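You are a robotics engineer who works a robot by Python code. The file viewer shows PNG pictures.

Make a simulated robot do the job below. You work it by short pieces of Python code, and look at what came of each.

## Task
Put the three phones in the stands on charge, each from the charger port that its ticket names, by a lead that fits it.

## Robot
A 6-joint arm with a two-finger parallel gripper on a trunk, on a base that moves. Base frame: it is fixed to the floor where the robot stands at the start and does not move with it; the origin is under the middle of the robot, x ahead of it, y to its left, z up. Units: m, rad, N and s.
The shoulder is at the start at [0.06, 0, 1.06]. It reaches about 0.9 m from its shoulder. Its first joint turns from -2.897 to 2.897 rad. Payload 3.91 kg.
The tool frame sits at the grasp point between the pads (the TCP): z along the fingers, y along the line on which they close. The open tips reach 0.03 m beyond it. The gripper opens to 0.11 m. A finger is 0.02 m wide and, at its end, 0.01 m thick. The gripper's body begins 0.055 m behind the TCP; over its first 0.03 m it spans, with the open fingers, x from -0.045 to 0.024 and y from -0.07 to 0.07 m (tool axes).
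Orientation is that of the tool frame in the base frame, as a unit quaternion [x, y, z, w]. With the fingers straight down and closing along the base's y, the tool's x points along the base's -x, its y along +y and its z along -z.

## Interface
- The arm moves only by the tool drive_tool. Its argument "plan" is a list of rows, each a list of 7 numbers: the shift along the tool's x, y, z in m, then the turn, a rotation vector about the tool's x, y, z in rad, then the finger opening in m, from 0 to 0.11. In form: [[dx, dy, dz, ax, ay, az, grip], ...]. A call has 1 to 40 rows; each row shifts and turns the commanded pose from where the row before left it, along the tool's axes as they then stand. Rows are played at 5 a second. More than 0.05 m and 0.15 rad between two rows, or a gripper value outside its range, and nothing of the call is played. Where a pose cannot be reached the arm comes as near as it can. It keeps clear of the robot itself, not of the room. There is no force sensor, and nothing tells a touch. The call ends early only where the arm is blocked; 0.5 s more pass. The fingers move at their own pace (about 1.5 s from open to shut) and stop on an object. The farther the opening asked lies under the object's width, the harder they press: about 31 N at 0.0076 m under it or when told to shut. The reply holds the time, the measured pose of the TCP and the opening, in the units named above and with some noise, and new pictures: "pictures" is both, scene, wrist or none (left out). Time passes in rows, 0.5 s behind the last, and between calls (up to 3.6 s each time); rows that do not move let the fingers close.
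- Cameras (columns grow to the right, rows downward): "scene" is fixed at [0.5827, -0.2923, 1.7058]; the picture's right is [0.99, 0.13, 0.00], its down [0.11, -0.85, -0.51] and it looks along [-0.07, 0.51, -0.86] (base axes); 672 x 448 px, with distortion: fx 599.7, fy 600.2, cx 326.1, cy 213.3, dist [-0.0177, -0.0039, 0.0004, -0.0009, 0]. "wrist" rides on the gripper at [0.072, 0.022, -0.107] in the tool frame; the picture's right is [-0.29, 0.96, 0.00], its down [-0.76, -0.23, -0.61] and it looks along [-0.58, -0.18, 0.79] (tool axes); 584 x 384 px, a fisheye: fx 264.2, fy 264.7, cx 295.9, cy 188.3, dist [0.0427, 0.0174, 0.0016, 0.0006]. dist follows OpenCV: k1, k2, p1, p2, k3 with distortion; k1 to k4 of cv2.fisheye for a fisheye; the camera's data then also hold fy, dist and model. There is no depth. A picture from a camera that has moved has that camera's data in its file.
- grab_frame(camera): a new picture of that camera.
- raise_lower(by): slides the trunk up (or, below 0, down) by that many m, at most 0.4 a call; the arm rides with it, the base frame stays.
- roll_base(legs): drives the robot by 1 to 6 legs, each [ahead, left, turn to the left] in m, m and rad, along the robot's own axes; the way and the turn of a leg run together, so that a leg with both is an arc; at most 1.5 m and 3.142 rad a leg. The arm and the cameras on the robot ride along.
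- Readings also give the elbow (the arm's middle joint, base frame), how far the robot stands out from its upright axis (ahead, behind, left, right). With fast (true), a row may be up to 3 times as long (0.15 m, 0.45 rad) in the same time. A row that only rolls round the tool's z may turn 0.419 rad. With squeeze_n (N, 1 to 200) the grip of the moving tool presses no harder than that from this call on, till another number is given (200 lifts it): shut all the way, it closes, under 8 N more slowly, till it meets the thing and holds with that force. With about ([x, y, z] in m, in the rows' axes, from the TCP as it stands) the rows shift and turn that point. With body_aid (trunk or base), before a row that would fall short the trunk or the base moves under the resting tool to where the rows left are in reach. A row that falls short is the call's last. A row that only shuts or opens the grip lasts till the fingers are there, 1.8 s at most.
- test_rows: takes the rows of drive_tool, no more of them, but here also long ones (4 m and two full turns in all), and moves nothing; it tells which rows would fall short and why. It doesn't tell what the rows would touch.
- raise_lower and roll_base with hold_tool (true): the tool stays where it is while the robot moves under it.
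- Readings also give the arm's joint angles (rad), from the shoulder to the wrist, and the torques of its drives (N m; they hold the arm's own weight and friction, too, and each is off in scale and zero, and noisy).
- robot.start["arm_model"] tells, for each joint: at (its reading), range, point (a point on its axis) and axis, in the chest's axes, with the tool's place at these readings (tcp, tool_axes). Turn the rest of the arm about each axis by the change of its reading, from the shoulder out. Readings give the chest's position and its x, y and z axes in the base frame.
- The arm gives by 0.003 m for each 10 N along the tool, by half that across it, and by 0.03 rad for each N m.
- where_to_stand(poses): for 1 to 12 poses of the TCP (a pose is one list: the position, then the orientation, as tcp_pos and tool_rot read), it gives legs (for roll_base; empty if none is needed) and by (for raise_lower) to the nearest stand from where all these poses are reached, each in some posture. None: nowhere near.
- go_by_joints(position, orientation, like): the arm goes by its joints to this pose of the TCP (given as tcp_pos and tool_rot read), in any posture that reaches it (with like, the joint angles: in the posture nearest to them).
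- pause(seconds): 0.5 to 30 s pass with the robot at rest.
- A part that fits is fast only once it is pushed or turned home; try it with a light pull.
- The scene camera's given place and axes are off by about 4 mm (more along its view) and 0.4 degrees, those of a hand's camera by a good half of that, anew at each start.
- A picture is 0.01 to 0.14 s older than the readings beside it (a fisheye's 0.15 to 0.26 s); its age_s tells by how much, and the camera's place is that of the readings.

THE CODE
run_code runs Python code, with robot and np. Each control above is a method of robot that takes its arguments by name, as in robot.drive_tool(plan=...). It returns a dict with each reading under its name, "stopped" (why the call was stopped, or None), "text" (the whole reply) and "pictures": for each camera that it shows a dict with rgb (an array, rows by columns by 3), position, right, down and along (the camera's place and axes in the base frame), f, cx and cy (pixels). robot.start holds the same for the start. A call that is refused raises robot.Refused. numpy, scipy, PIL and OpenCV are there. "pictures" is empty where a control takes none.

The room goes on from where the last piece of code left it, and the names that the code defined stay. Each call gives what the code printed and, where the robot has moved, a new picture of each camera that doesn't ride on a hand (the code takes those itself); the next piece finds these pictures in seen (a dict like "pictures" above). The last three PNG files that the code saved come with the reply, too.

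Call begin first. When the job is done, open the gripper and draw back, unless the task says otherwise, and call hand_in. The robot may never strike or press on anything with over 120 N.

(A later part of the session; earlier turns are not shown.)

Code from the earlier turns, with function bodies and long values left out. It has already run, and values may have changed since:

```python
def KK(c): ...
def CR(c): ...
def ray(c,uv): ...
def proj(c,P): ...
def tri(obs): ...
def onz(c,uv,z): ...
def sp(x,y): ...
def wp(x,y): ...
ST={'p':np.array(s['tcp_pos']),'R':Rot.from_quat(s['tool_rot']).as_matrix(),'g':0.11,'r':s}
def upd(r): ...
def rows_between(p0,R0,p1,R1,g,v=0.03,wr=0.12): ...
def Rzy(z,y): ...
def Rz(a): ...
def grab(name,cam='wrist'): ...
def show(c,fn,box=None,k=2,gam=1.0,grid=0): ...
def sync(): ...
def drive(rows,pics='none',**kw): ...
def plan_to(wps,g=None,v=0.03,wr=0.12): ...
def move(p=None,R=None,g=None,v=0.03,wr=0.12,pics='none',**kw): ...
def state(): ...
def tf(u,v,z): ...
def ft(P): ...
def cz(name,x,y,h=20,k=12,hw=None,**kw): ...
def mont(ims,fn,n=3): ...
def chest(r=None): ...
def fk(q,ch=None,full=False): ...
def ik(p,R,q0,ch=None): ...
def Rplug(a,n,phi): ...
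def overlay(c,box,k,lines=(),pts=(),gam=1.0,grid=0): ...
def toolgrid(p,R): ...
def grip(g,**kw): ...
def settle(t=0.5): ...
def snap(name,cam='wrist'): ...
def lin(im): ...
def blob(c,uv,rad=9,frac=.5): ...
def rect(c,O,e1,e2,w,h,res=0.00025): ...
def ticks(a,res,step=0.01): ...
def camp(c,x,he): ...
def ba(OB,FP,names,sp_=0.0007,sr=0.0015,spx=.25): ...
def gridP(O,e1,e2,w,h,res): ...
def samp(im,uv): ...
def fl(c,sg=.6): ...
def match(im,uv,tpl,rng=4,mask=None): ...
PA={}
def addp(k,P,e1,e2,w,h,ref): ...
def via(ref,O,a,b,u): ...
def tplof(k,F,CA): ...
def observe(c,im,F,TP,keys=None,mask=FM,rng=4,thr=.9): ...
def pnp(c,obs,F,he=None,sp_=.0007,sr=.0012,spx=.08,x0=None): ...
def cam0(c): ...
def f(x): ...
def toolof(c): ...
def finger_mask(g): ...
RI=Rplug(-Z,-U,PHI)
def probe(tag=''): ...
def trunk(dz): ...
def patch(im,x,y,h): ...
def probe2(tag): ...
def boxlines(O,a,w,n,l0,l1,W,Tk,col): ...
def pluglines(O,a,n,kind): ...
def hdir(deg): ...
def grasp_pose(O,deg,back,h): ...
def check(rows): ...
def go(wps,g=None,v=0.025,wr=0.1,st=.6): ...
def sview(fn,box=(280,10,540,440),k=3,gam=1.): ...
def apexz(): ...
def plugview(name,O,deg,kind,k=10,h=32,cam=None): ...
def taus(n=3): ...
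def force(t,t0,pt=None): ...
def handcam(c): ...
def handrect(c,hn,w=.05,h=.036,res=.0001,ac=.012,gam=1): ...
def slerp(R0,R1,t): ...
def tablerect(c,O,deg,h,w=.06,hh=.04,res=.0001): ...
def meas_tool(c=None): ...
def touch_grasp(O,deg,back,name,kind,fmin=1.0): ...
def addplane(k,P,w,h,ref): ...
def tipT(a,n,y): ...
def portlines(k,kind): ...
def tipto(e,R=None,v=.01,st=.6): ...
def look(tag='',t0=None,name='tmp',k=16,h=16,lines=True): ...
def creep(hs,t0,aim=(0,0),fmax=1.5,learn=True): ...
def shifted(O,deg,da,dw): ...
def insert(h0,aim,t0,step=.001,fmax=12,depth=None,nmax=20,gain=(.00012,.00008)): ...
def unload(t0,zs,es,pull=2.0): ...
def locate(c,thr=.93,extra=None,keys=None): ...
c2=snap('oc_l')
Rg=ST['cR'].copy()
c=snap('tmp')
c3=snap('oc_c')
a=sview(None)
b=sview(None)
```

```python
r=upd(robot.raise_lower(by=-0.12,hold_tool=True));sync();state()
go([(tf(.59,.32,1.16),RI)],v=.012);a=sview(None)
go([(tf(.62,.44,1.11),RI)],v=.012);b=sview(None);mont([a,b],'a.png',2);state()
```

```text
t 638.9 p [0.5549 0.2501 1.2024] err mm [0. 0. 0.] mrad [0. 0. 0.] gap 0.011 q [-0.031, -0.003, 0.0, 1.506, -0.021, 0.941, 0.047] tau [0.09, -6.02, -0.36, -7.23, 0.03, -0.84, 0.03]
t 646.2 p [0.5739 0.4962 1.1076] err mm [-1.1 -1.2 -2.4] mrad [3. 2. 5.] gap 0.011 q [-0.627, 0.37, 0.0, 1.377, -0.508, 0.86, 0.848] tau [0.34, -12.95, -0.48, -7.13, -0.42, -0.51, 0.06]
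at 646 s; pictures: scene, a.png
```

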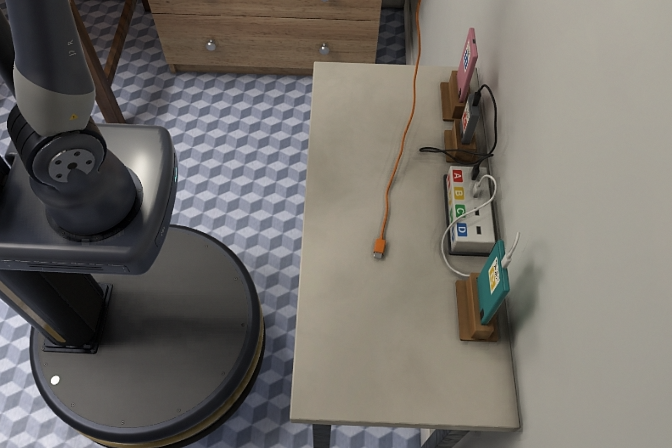

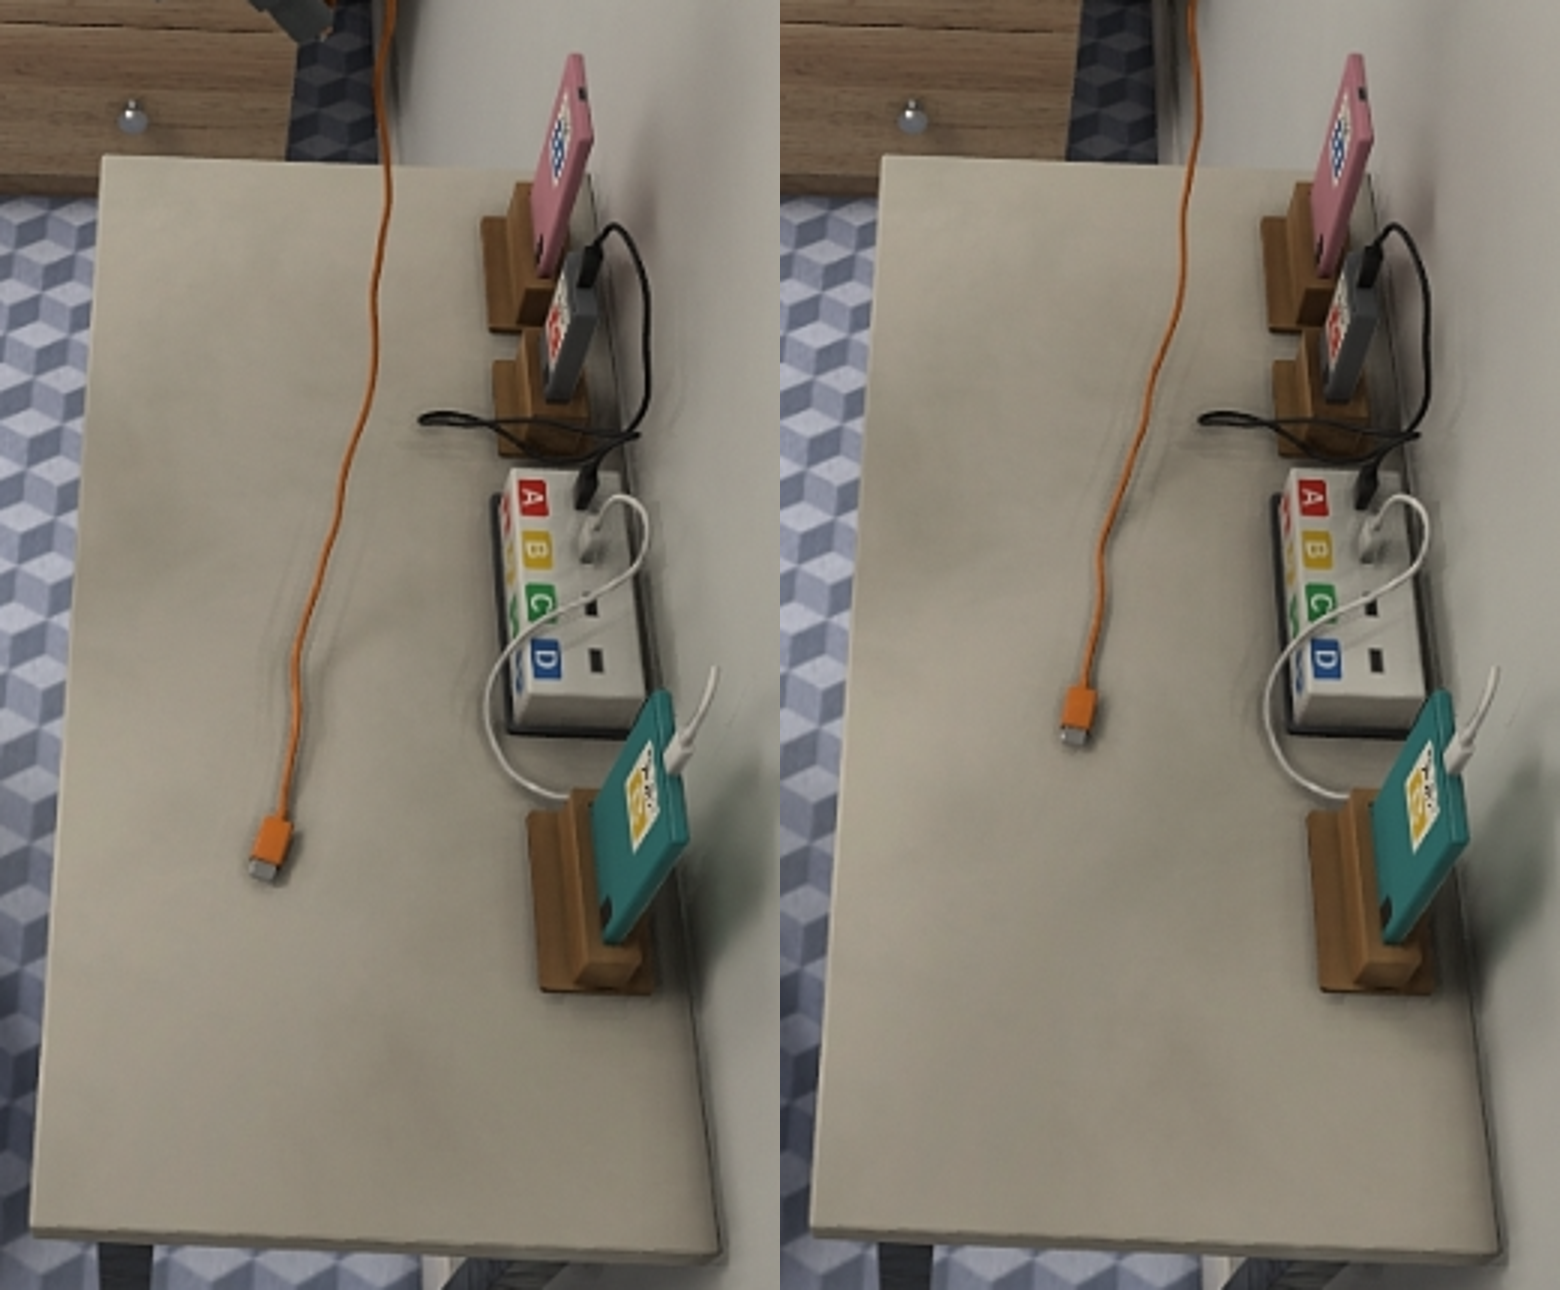

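```python
r=upd(robot.raise_lower(by=-0.12,hold_tool=True));sync();state()
TIP=tipT(.0199,.0022,.0005);KIND='C';PORT='pink'
tipto([-.07,-.02,.04],RI,v=.012);a=sview(None)
tipto([-.02,-.02,.025],RI,v=.01);b=sview(None);mont([a,b],'a.png',2);state()
c3=snap('oc_c2');show(c3,'b.png');mont([handrect(c2,.005),handrect(c3,.005)],'c.png',2)
```

```text
t 648.5 p [0.5741 0.4981 1.108 ] err mm [0. 0. 0.] mrad [0. 0. 0.] gap 0.011 q [-0.627, 0.34, 0.0, 1.052, -0.41, 1.178, 0.665] tau [0.16, -12.52, -0.48, -7.23, -0.48, -0.64, 0.05]
t 653.9 p [0.6865 0.4684 1.0619] err mm [ 0.6 -0.9 -1.2] mrad [-2. -1. -3.] gap 0.011 q [-0.442, 0.559, 0.0, 0.887, -0.319, 1.066, 0.503] tau [0.19, -16.0, -0.24, -7.65, -0.35, -0.63, 0.02]
at 654 s; pictures: scene, a.png, b.png, c.png
```

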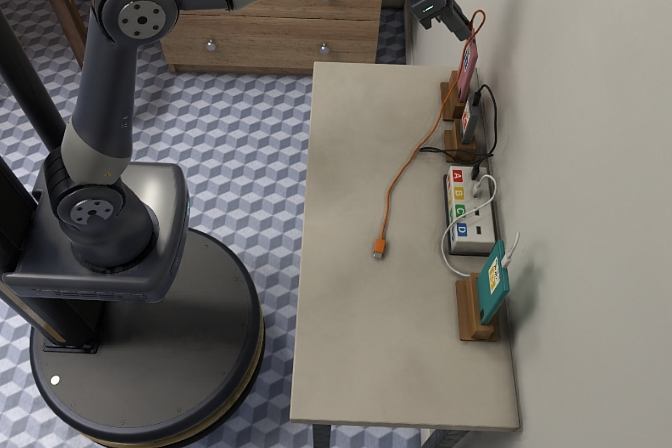

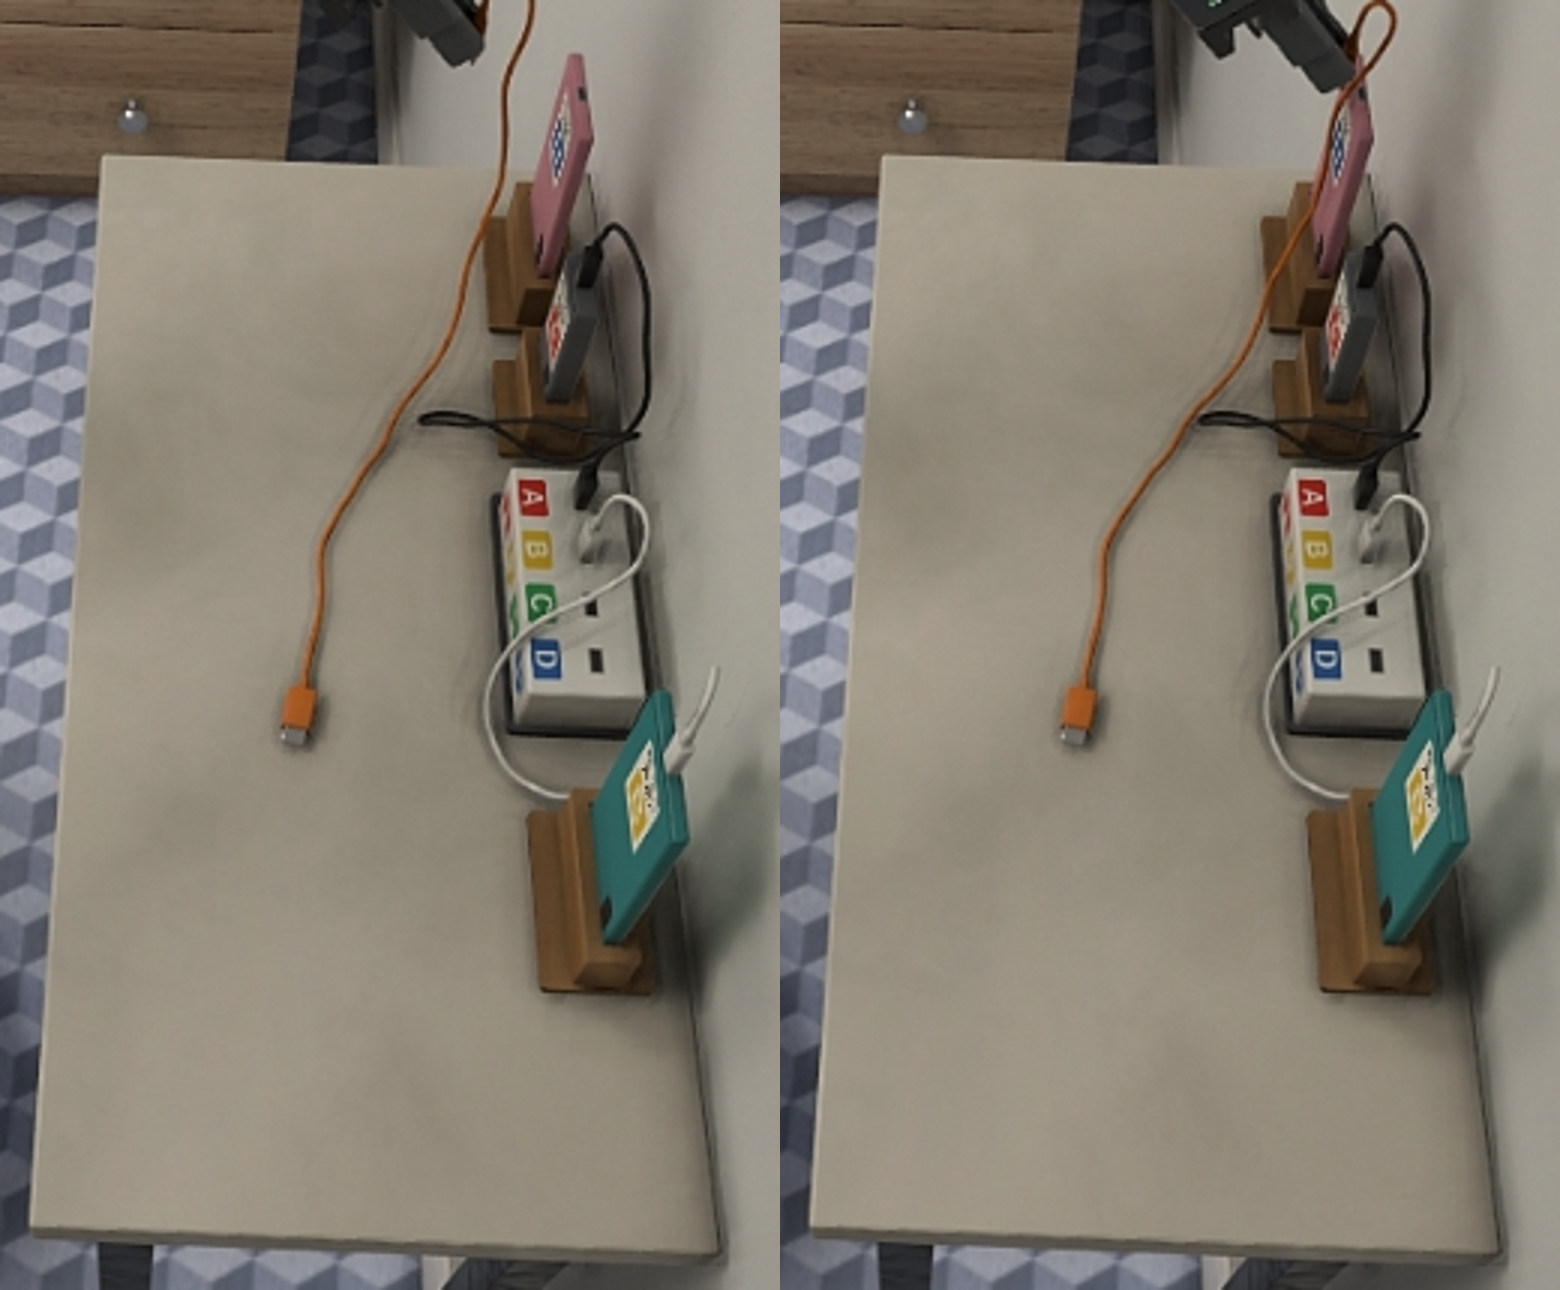

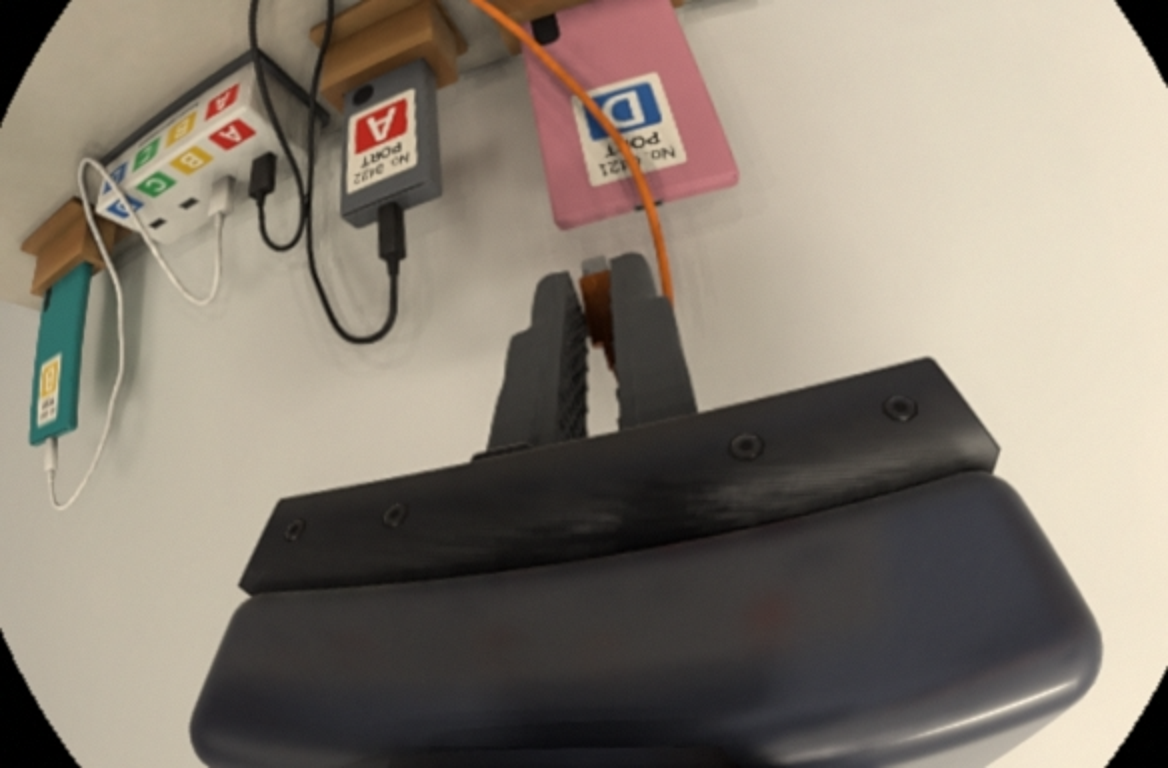

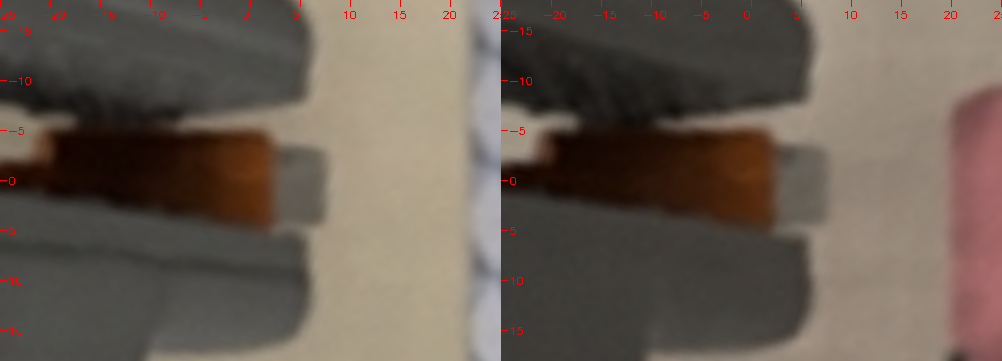

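```python
tipto([-.035,-.064,.035],RI,v=.01);tipto([0.0,-.064,.035],RI,v=.008);a=sview(None,(400,0,540,200),5);c=snap('tmp');show(c,'b.png')
tipto([0.0,-.02,.025],RI,v=.006);b=sview(None,(400,0,540,200),5);mont([a,b],'a.png',2);c=snap('tmp');show(c,'c.png')
```

```text
at 660 s; pictures: scene, b.png, a.png, c.png
```

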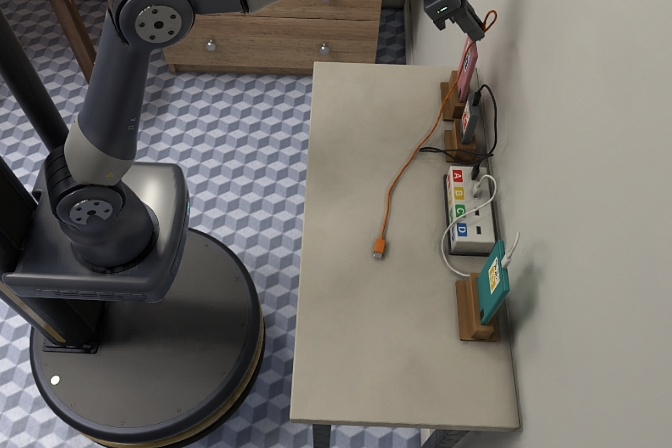

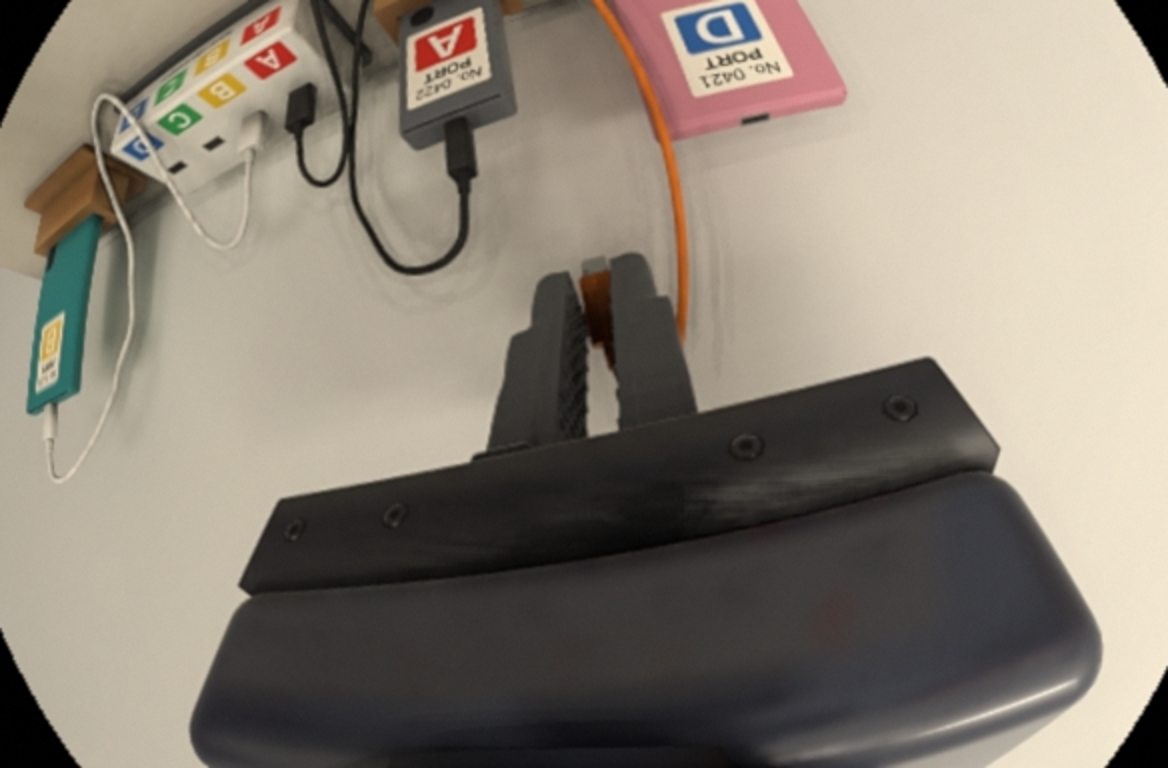

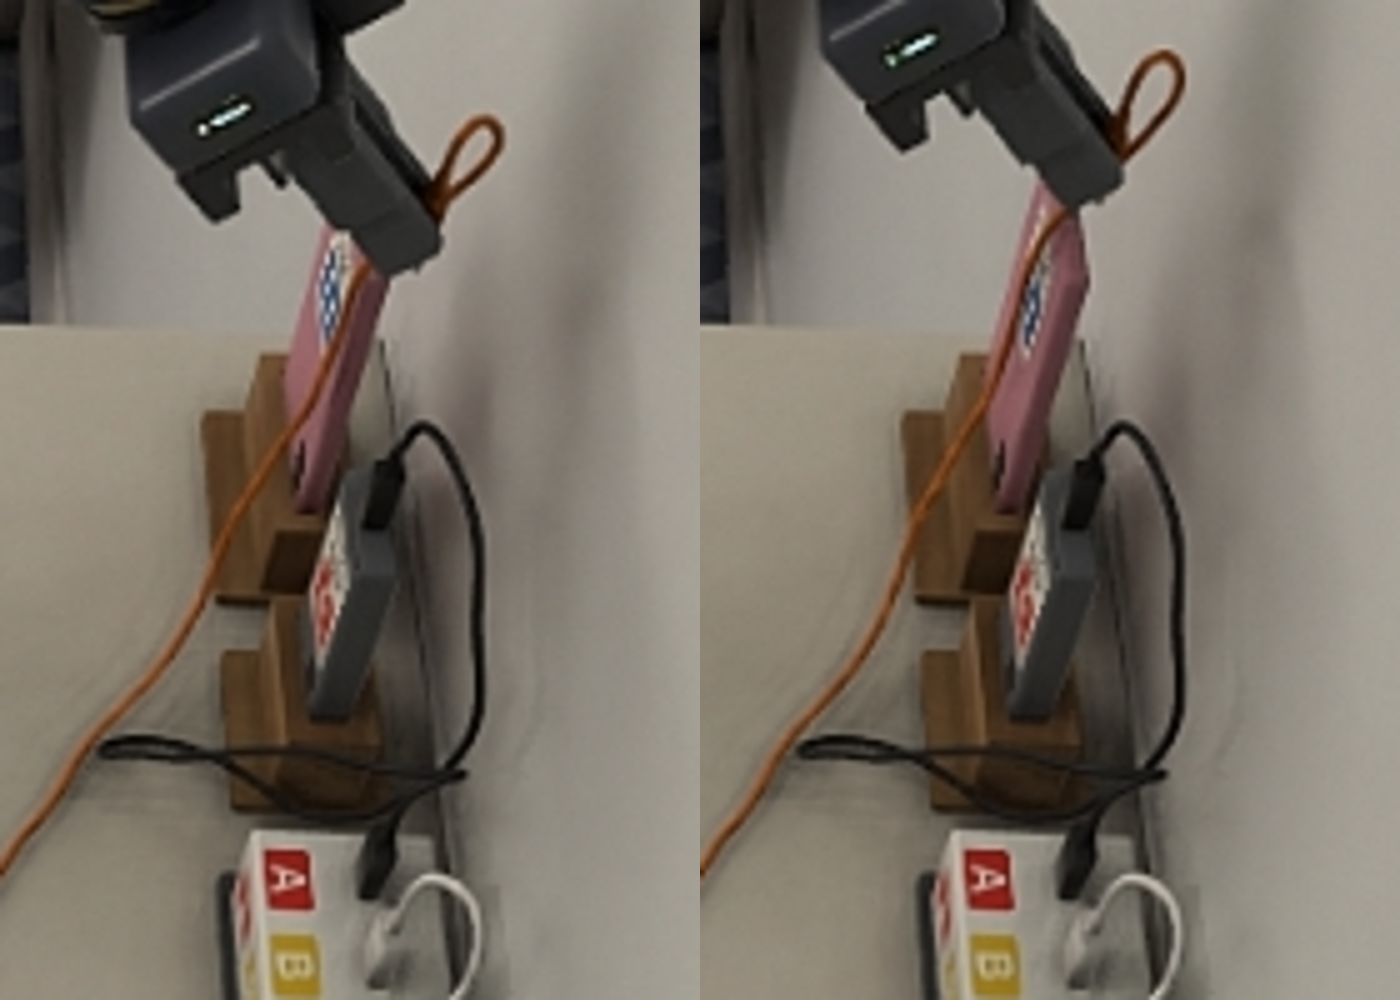

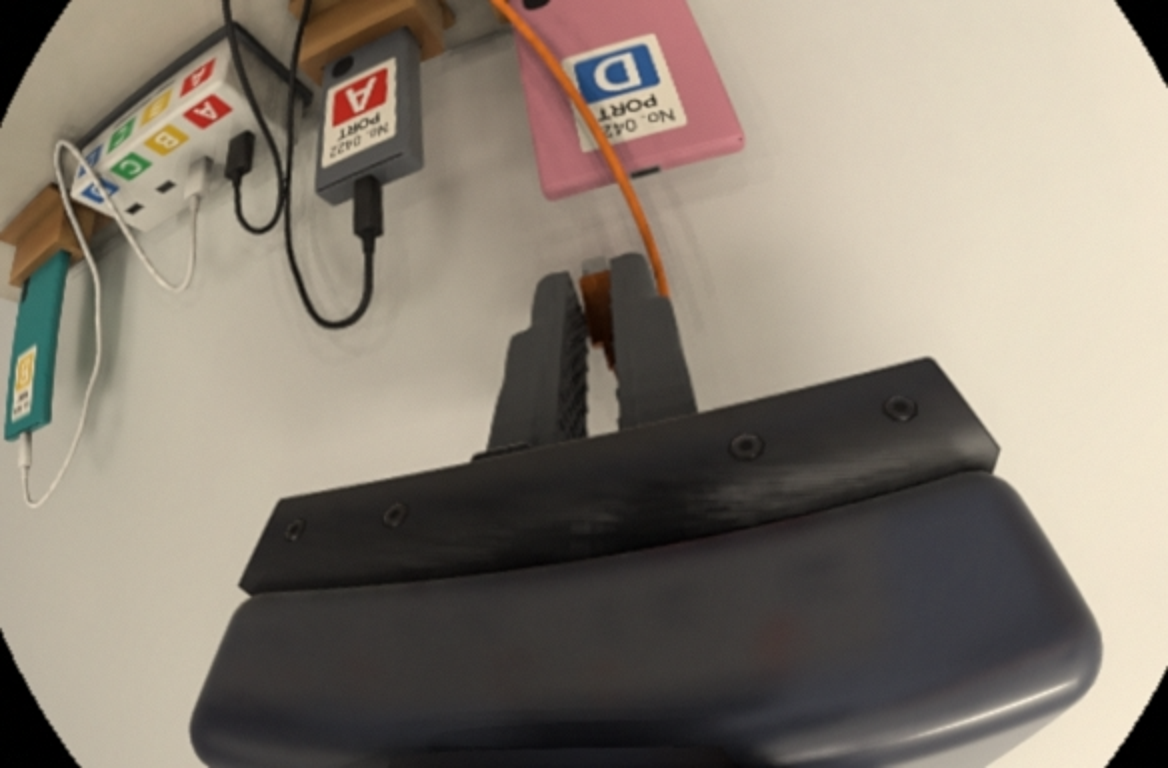

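```python
tipto([-.09,-.02,.04],RI,v=.012)
Ry=Rz(-45)@RI
tipto([-.09,-.03,.04],Ry,v=.012);state();a=sview(None,(400,0,540,200),5)
tipto([-.015,-.025,.03],Ry,v=.008);state();b=sview(None,(400,0,540,200),5);c=snap('tmp');show(c,'b.png');mont([a,b],'a.png',2)
```

```text
t 665.7 p [0.6213 0.4685 1.0795] err mm [-0.8 -1.4  1.4] mrad [-3. -2.  2.] gap 0.011 q [-0.63, 0.66, 0.0, 0.679, -0.693, 1.648, 1.3] tau [0.43, -17.27, -0.42, -6.81, -0.77, -0.2, 0.0]
t 668.8 p [0.6975 0.4817 1.0706] err mm [ 1.2 -0.3  2.5] mrad [-3. -2.  2.] gap 0.011 q [-0.564, 0.963, 0.0, 0.169, -0.695, 1.766, 1.119] tau [0.09, -20.95, -0.42, -6.81, -0.68, -0.37, 0.05]
at 669 s; pictures: scene, b.png, a.png
```

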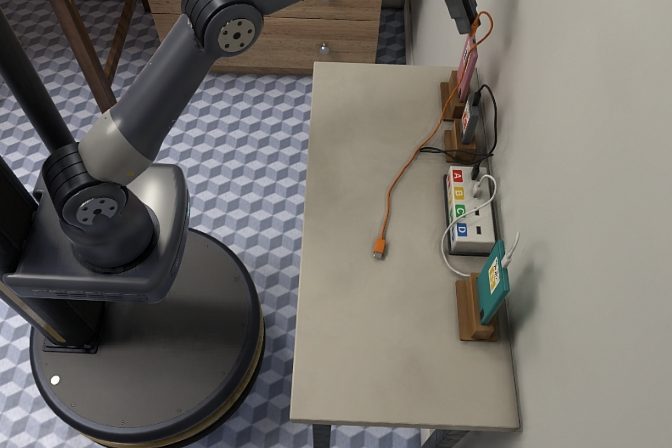

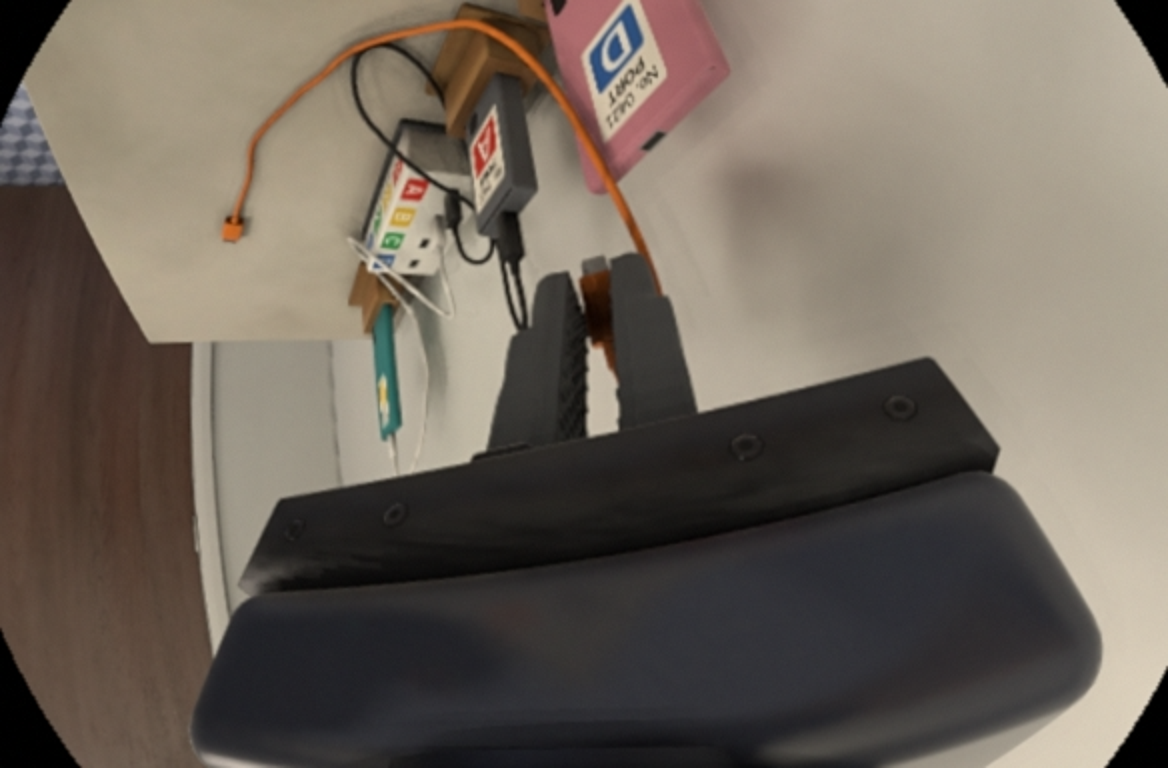

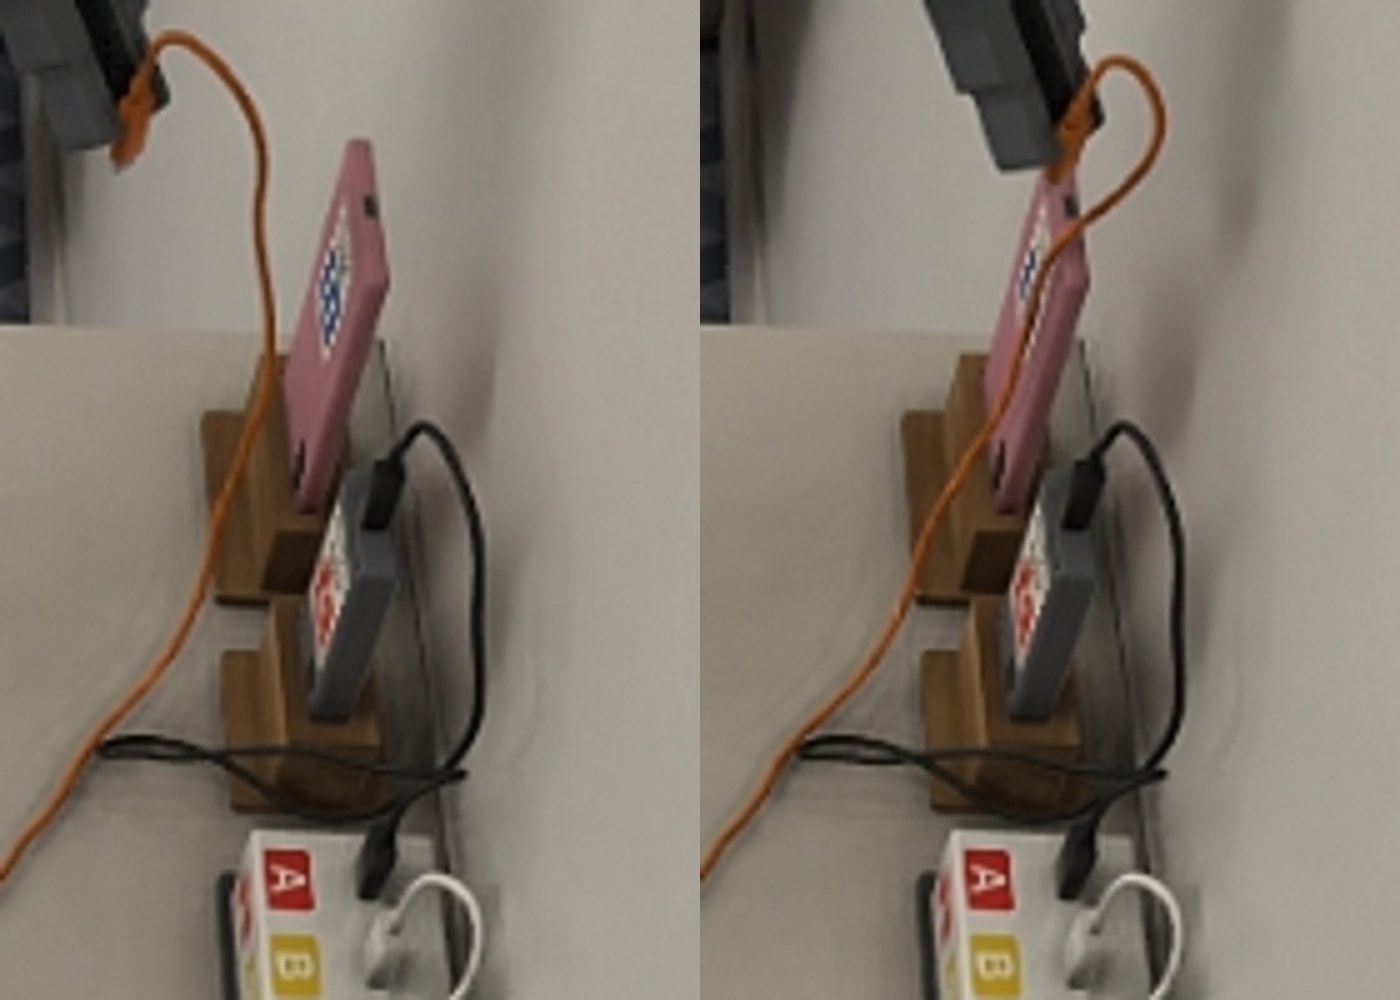

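```python
tipto([-.012,-.055,.028],Ry,v=.006);tipto([-.004,-.055,.022],Ry,v=.006);state();a=sview(None,(400,0,540,200),4)
tipto([-.004,-.02,.02],Rz(-30)@RI,v=.006);b=sview(None,(400,0,540,200),4)
tipto([-.002,-.003,.02],RI,v=.006);state();c_=sview(None,(400,0,540,200),4);c=snap('tmp');show(c,'b.png');mont([a,b,c_],'a.png',3)
```

```text
t 672.3 p [0.71   0.4534 1.0617] err mm [-0.1  0.2  1.6] mrad [-3. -2.  2.] gap 0.011 q [-0.513, 0.904, 0.0, 0.307, -0.674, 1.676, 1.131] tau [0.07, -20.15, -0.61, -7.22, -0.65, -0.28, 0.02]
t 677.1 p [0.7032 0.4879 1.0596] err mm [ 1.  -0.1  1.5] mrad [-6. -1.  2.] gap 0.011 q [-0.456, 0.637, 0.0, 0.766, -0.323, 1.112, 0.499] tau [0.08, -17.33, -0.61, -7.79, -0.34, -0.63, 0.06]
at 677 s; pictures: scene, b.png, a.png
```

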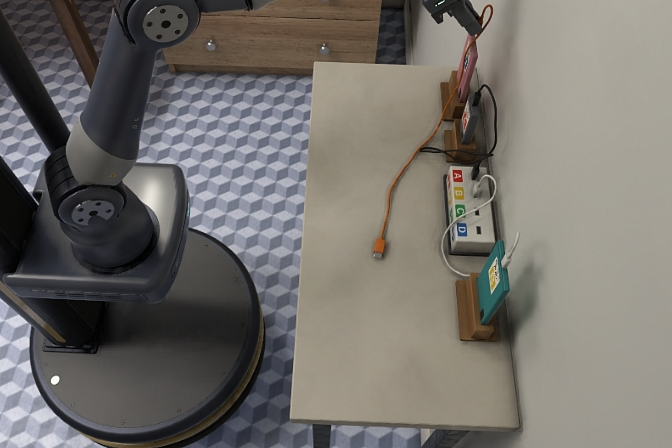

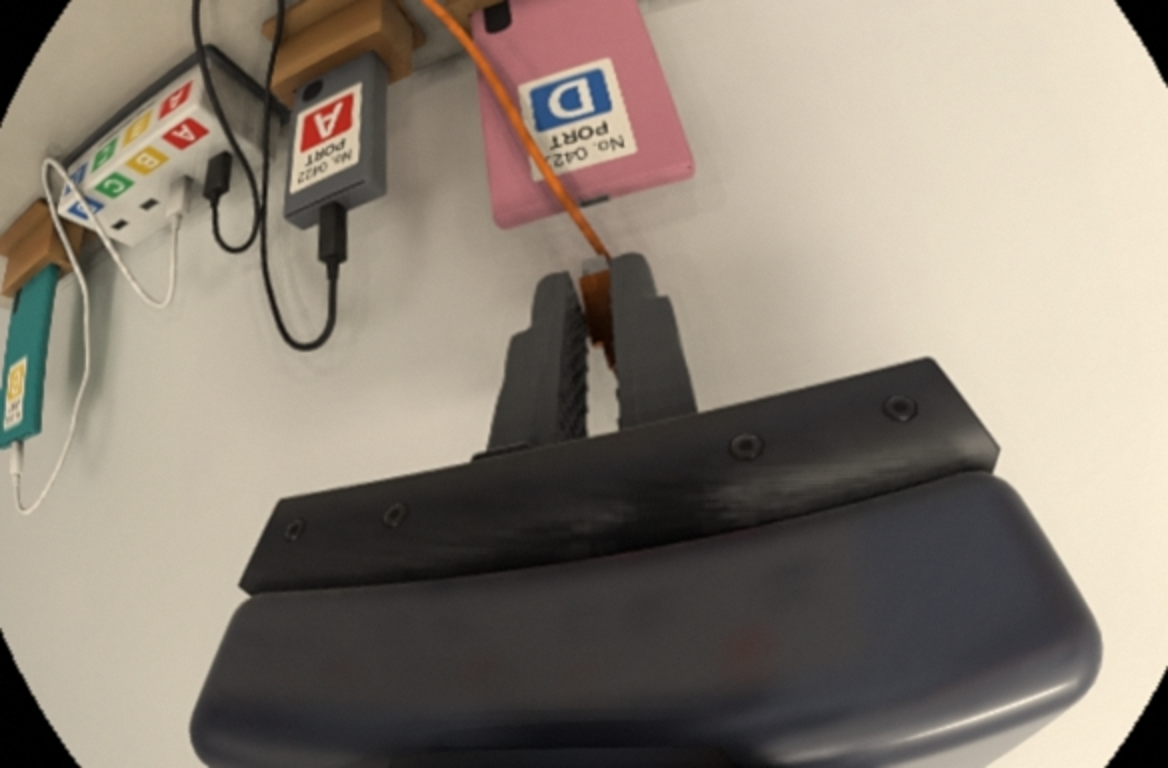

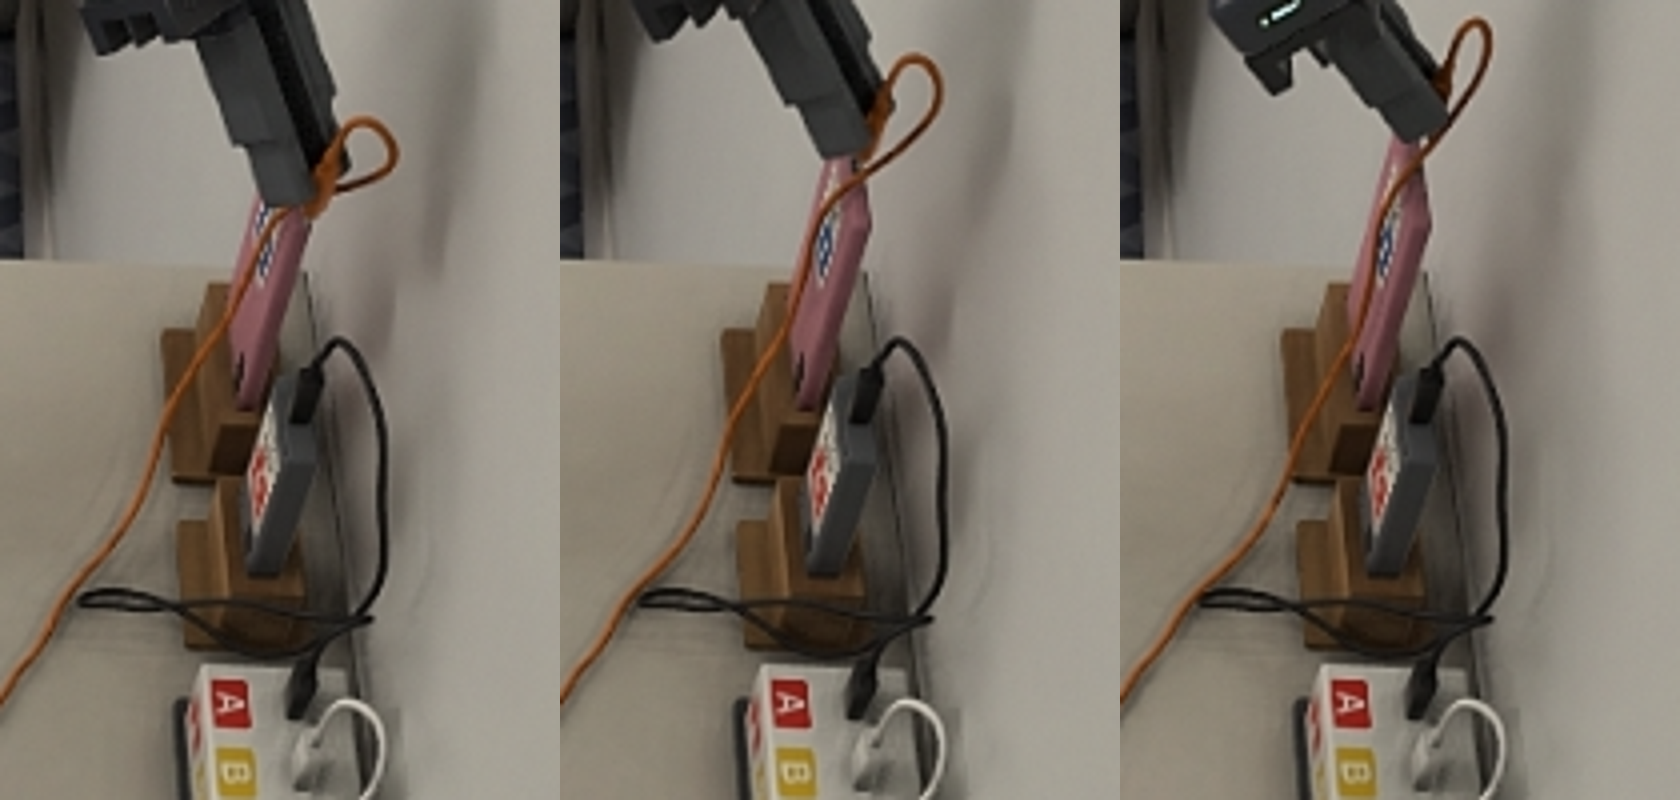

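```python
tipto([-.09,-.01,.05],RI,v=.012)
tipto([-.09,-.062,.04],Ry,v=.012,st=1.5);a=sview(None,(400,0,540,200),4)
tipto([-.04,-.062,.032],Ry,v=.008);b=sview(None,(400,0,540,200),4)
tipto([-.004,-.062,.025],Ry,v=.006);state();c_=sview(None,(400,0,540,200),4);c=snap('tmp');show(c,'b.png');mont([a,b,c_],'a.png',3)
```

```text
t 688.2 p [0.7098 0.4453 1.064 ] err mm [-0.9 -1.   0.9] mrad [-3. -1. -2.] gap 0.011 q [-0.503, 0.885, 0.0, 0.332, -0.672, 1.665, 1.129] tau [-0.08, -20.4, -0.58, -7.0, -0.68, -0.25, 0.01]
at 688 s; pictures: scene, b.png, a.png
```

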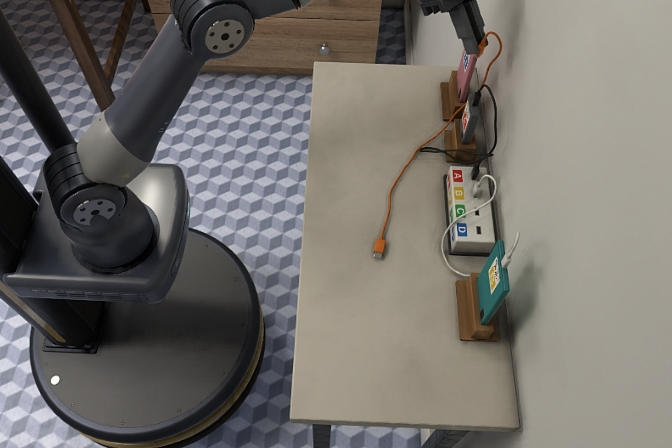

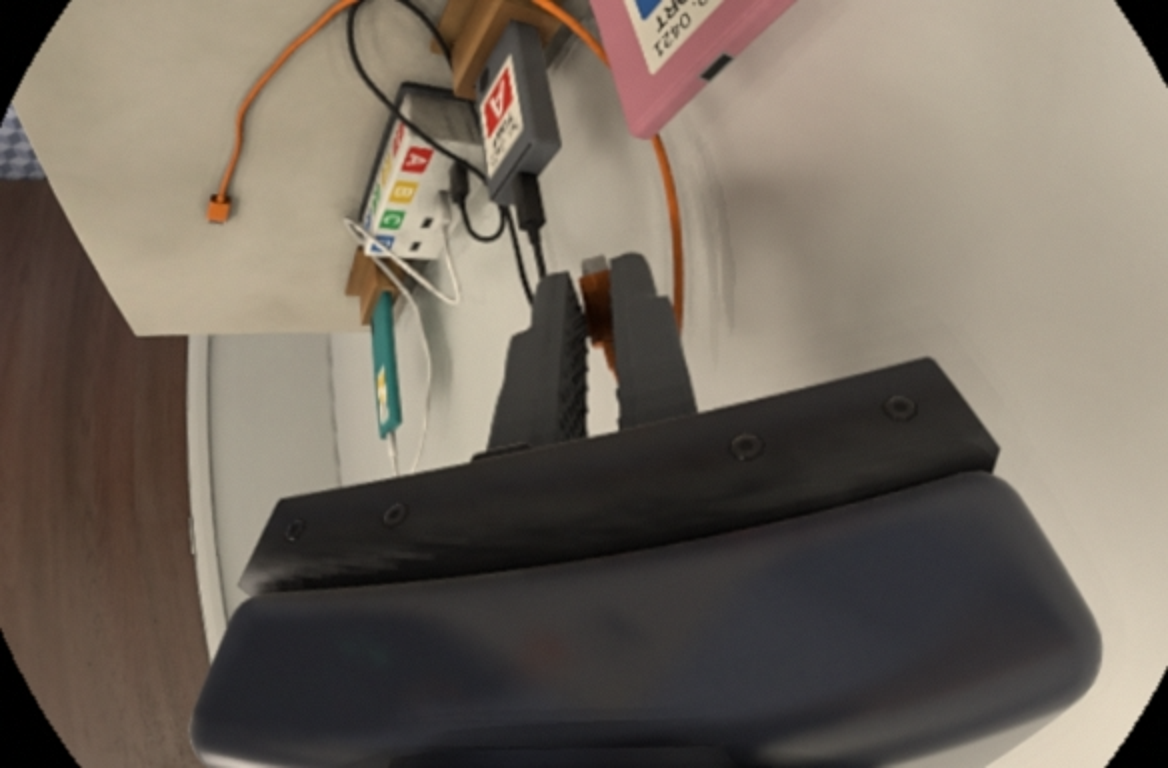

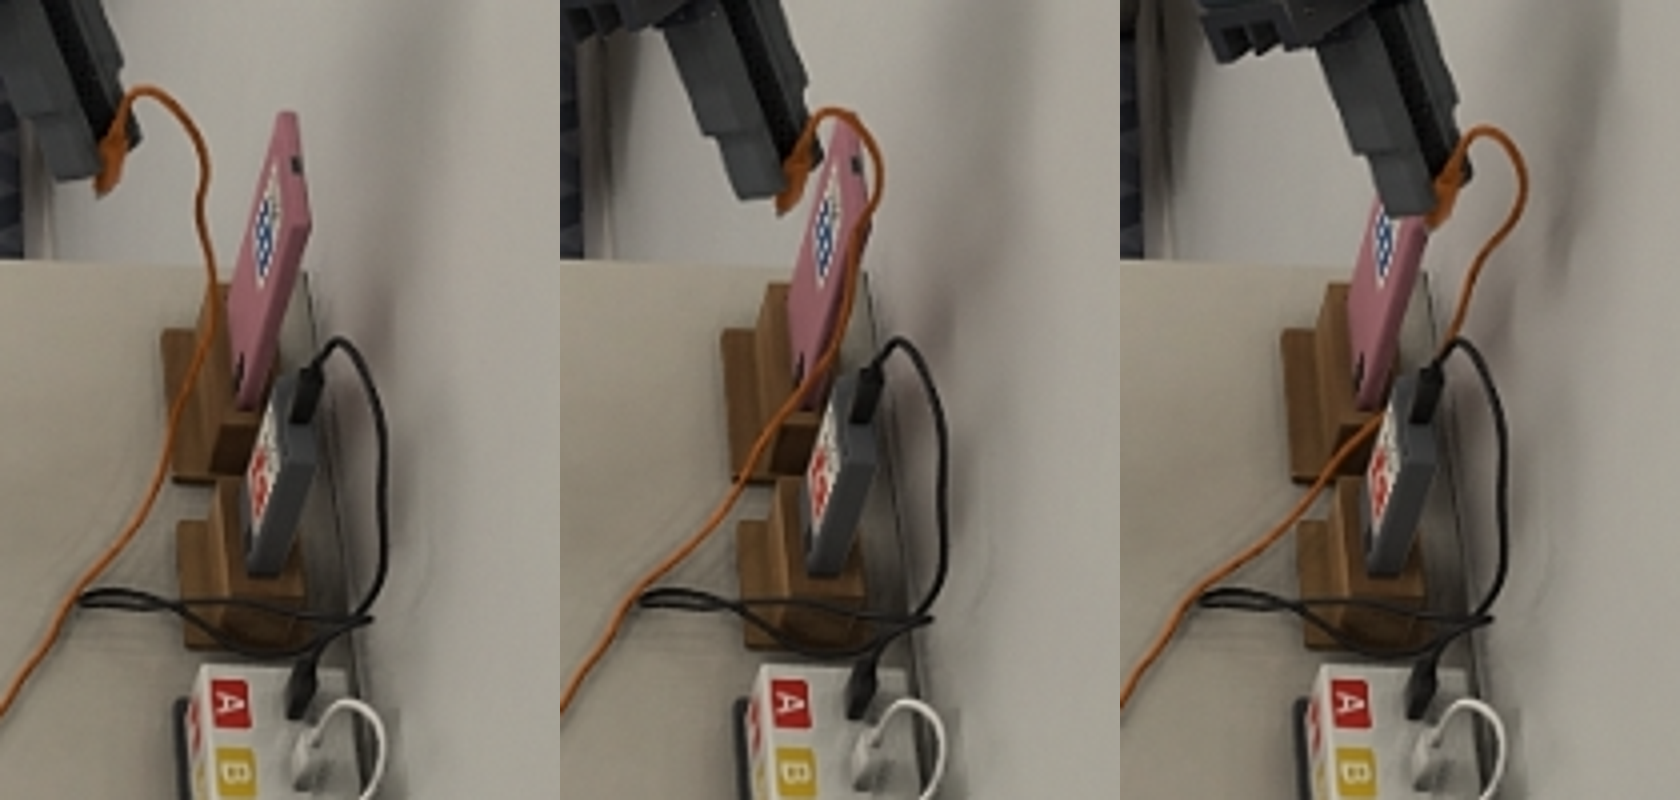

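```python
tipto([-.001,-.03,.02],Rz(-30)@RI,v=.006);tipto([0,0,.014],RI,v=.006)
KEYS=[k for k in PA if k.startswith('pink')]
d1=look('h14');OFFS=[d1['e']-d1['ec']];show(d1,'b.png');sview('a.png',(400,0,540,200),4)
mont([handrect(c2,.005),handrect(d1,.005)],'c.png',2)
```

```text
h14 cmd [-0.  0. 14.] tip [ 0.54 -1.12 14.51] n 7 res 0.03 tilt [-5. -0.  1.] F
at 692 s; pictures: scene, b.png, a.png, c.png
```

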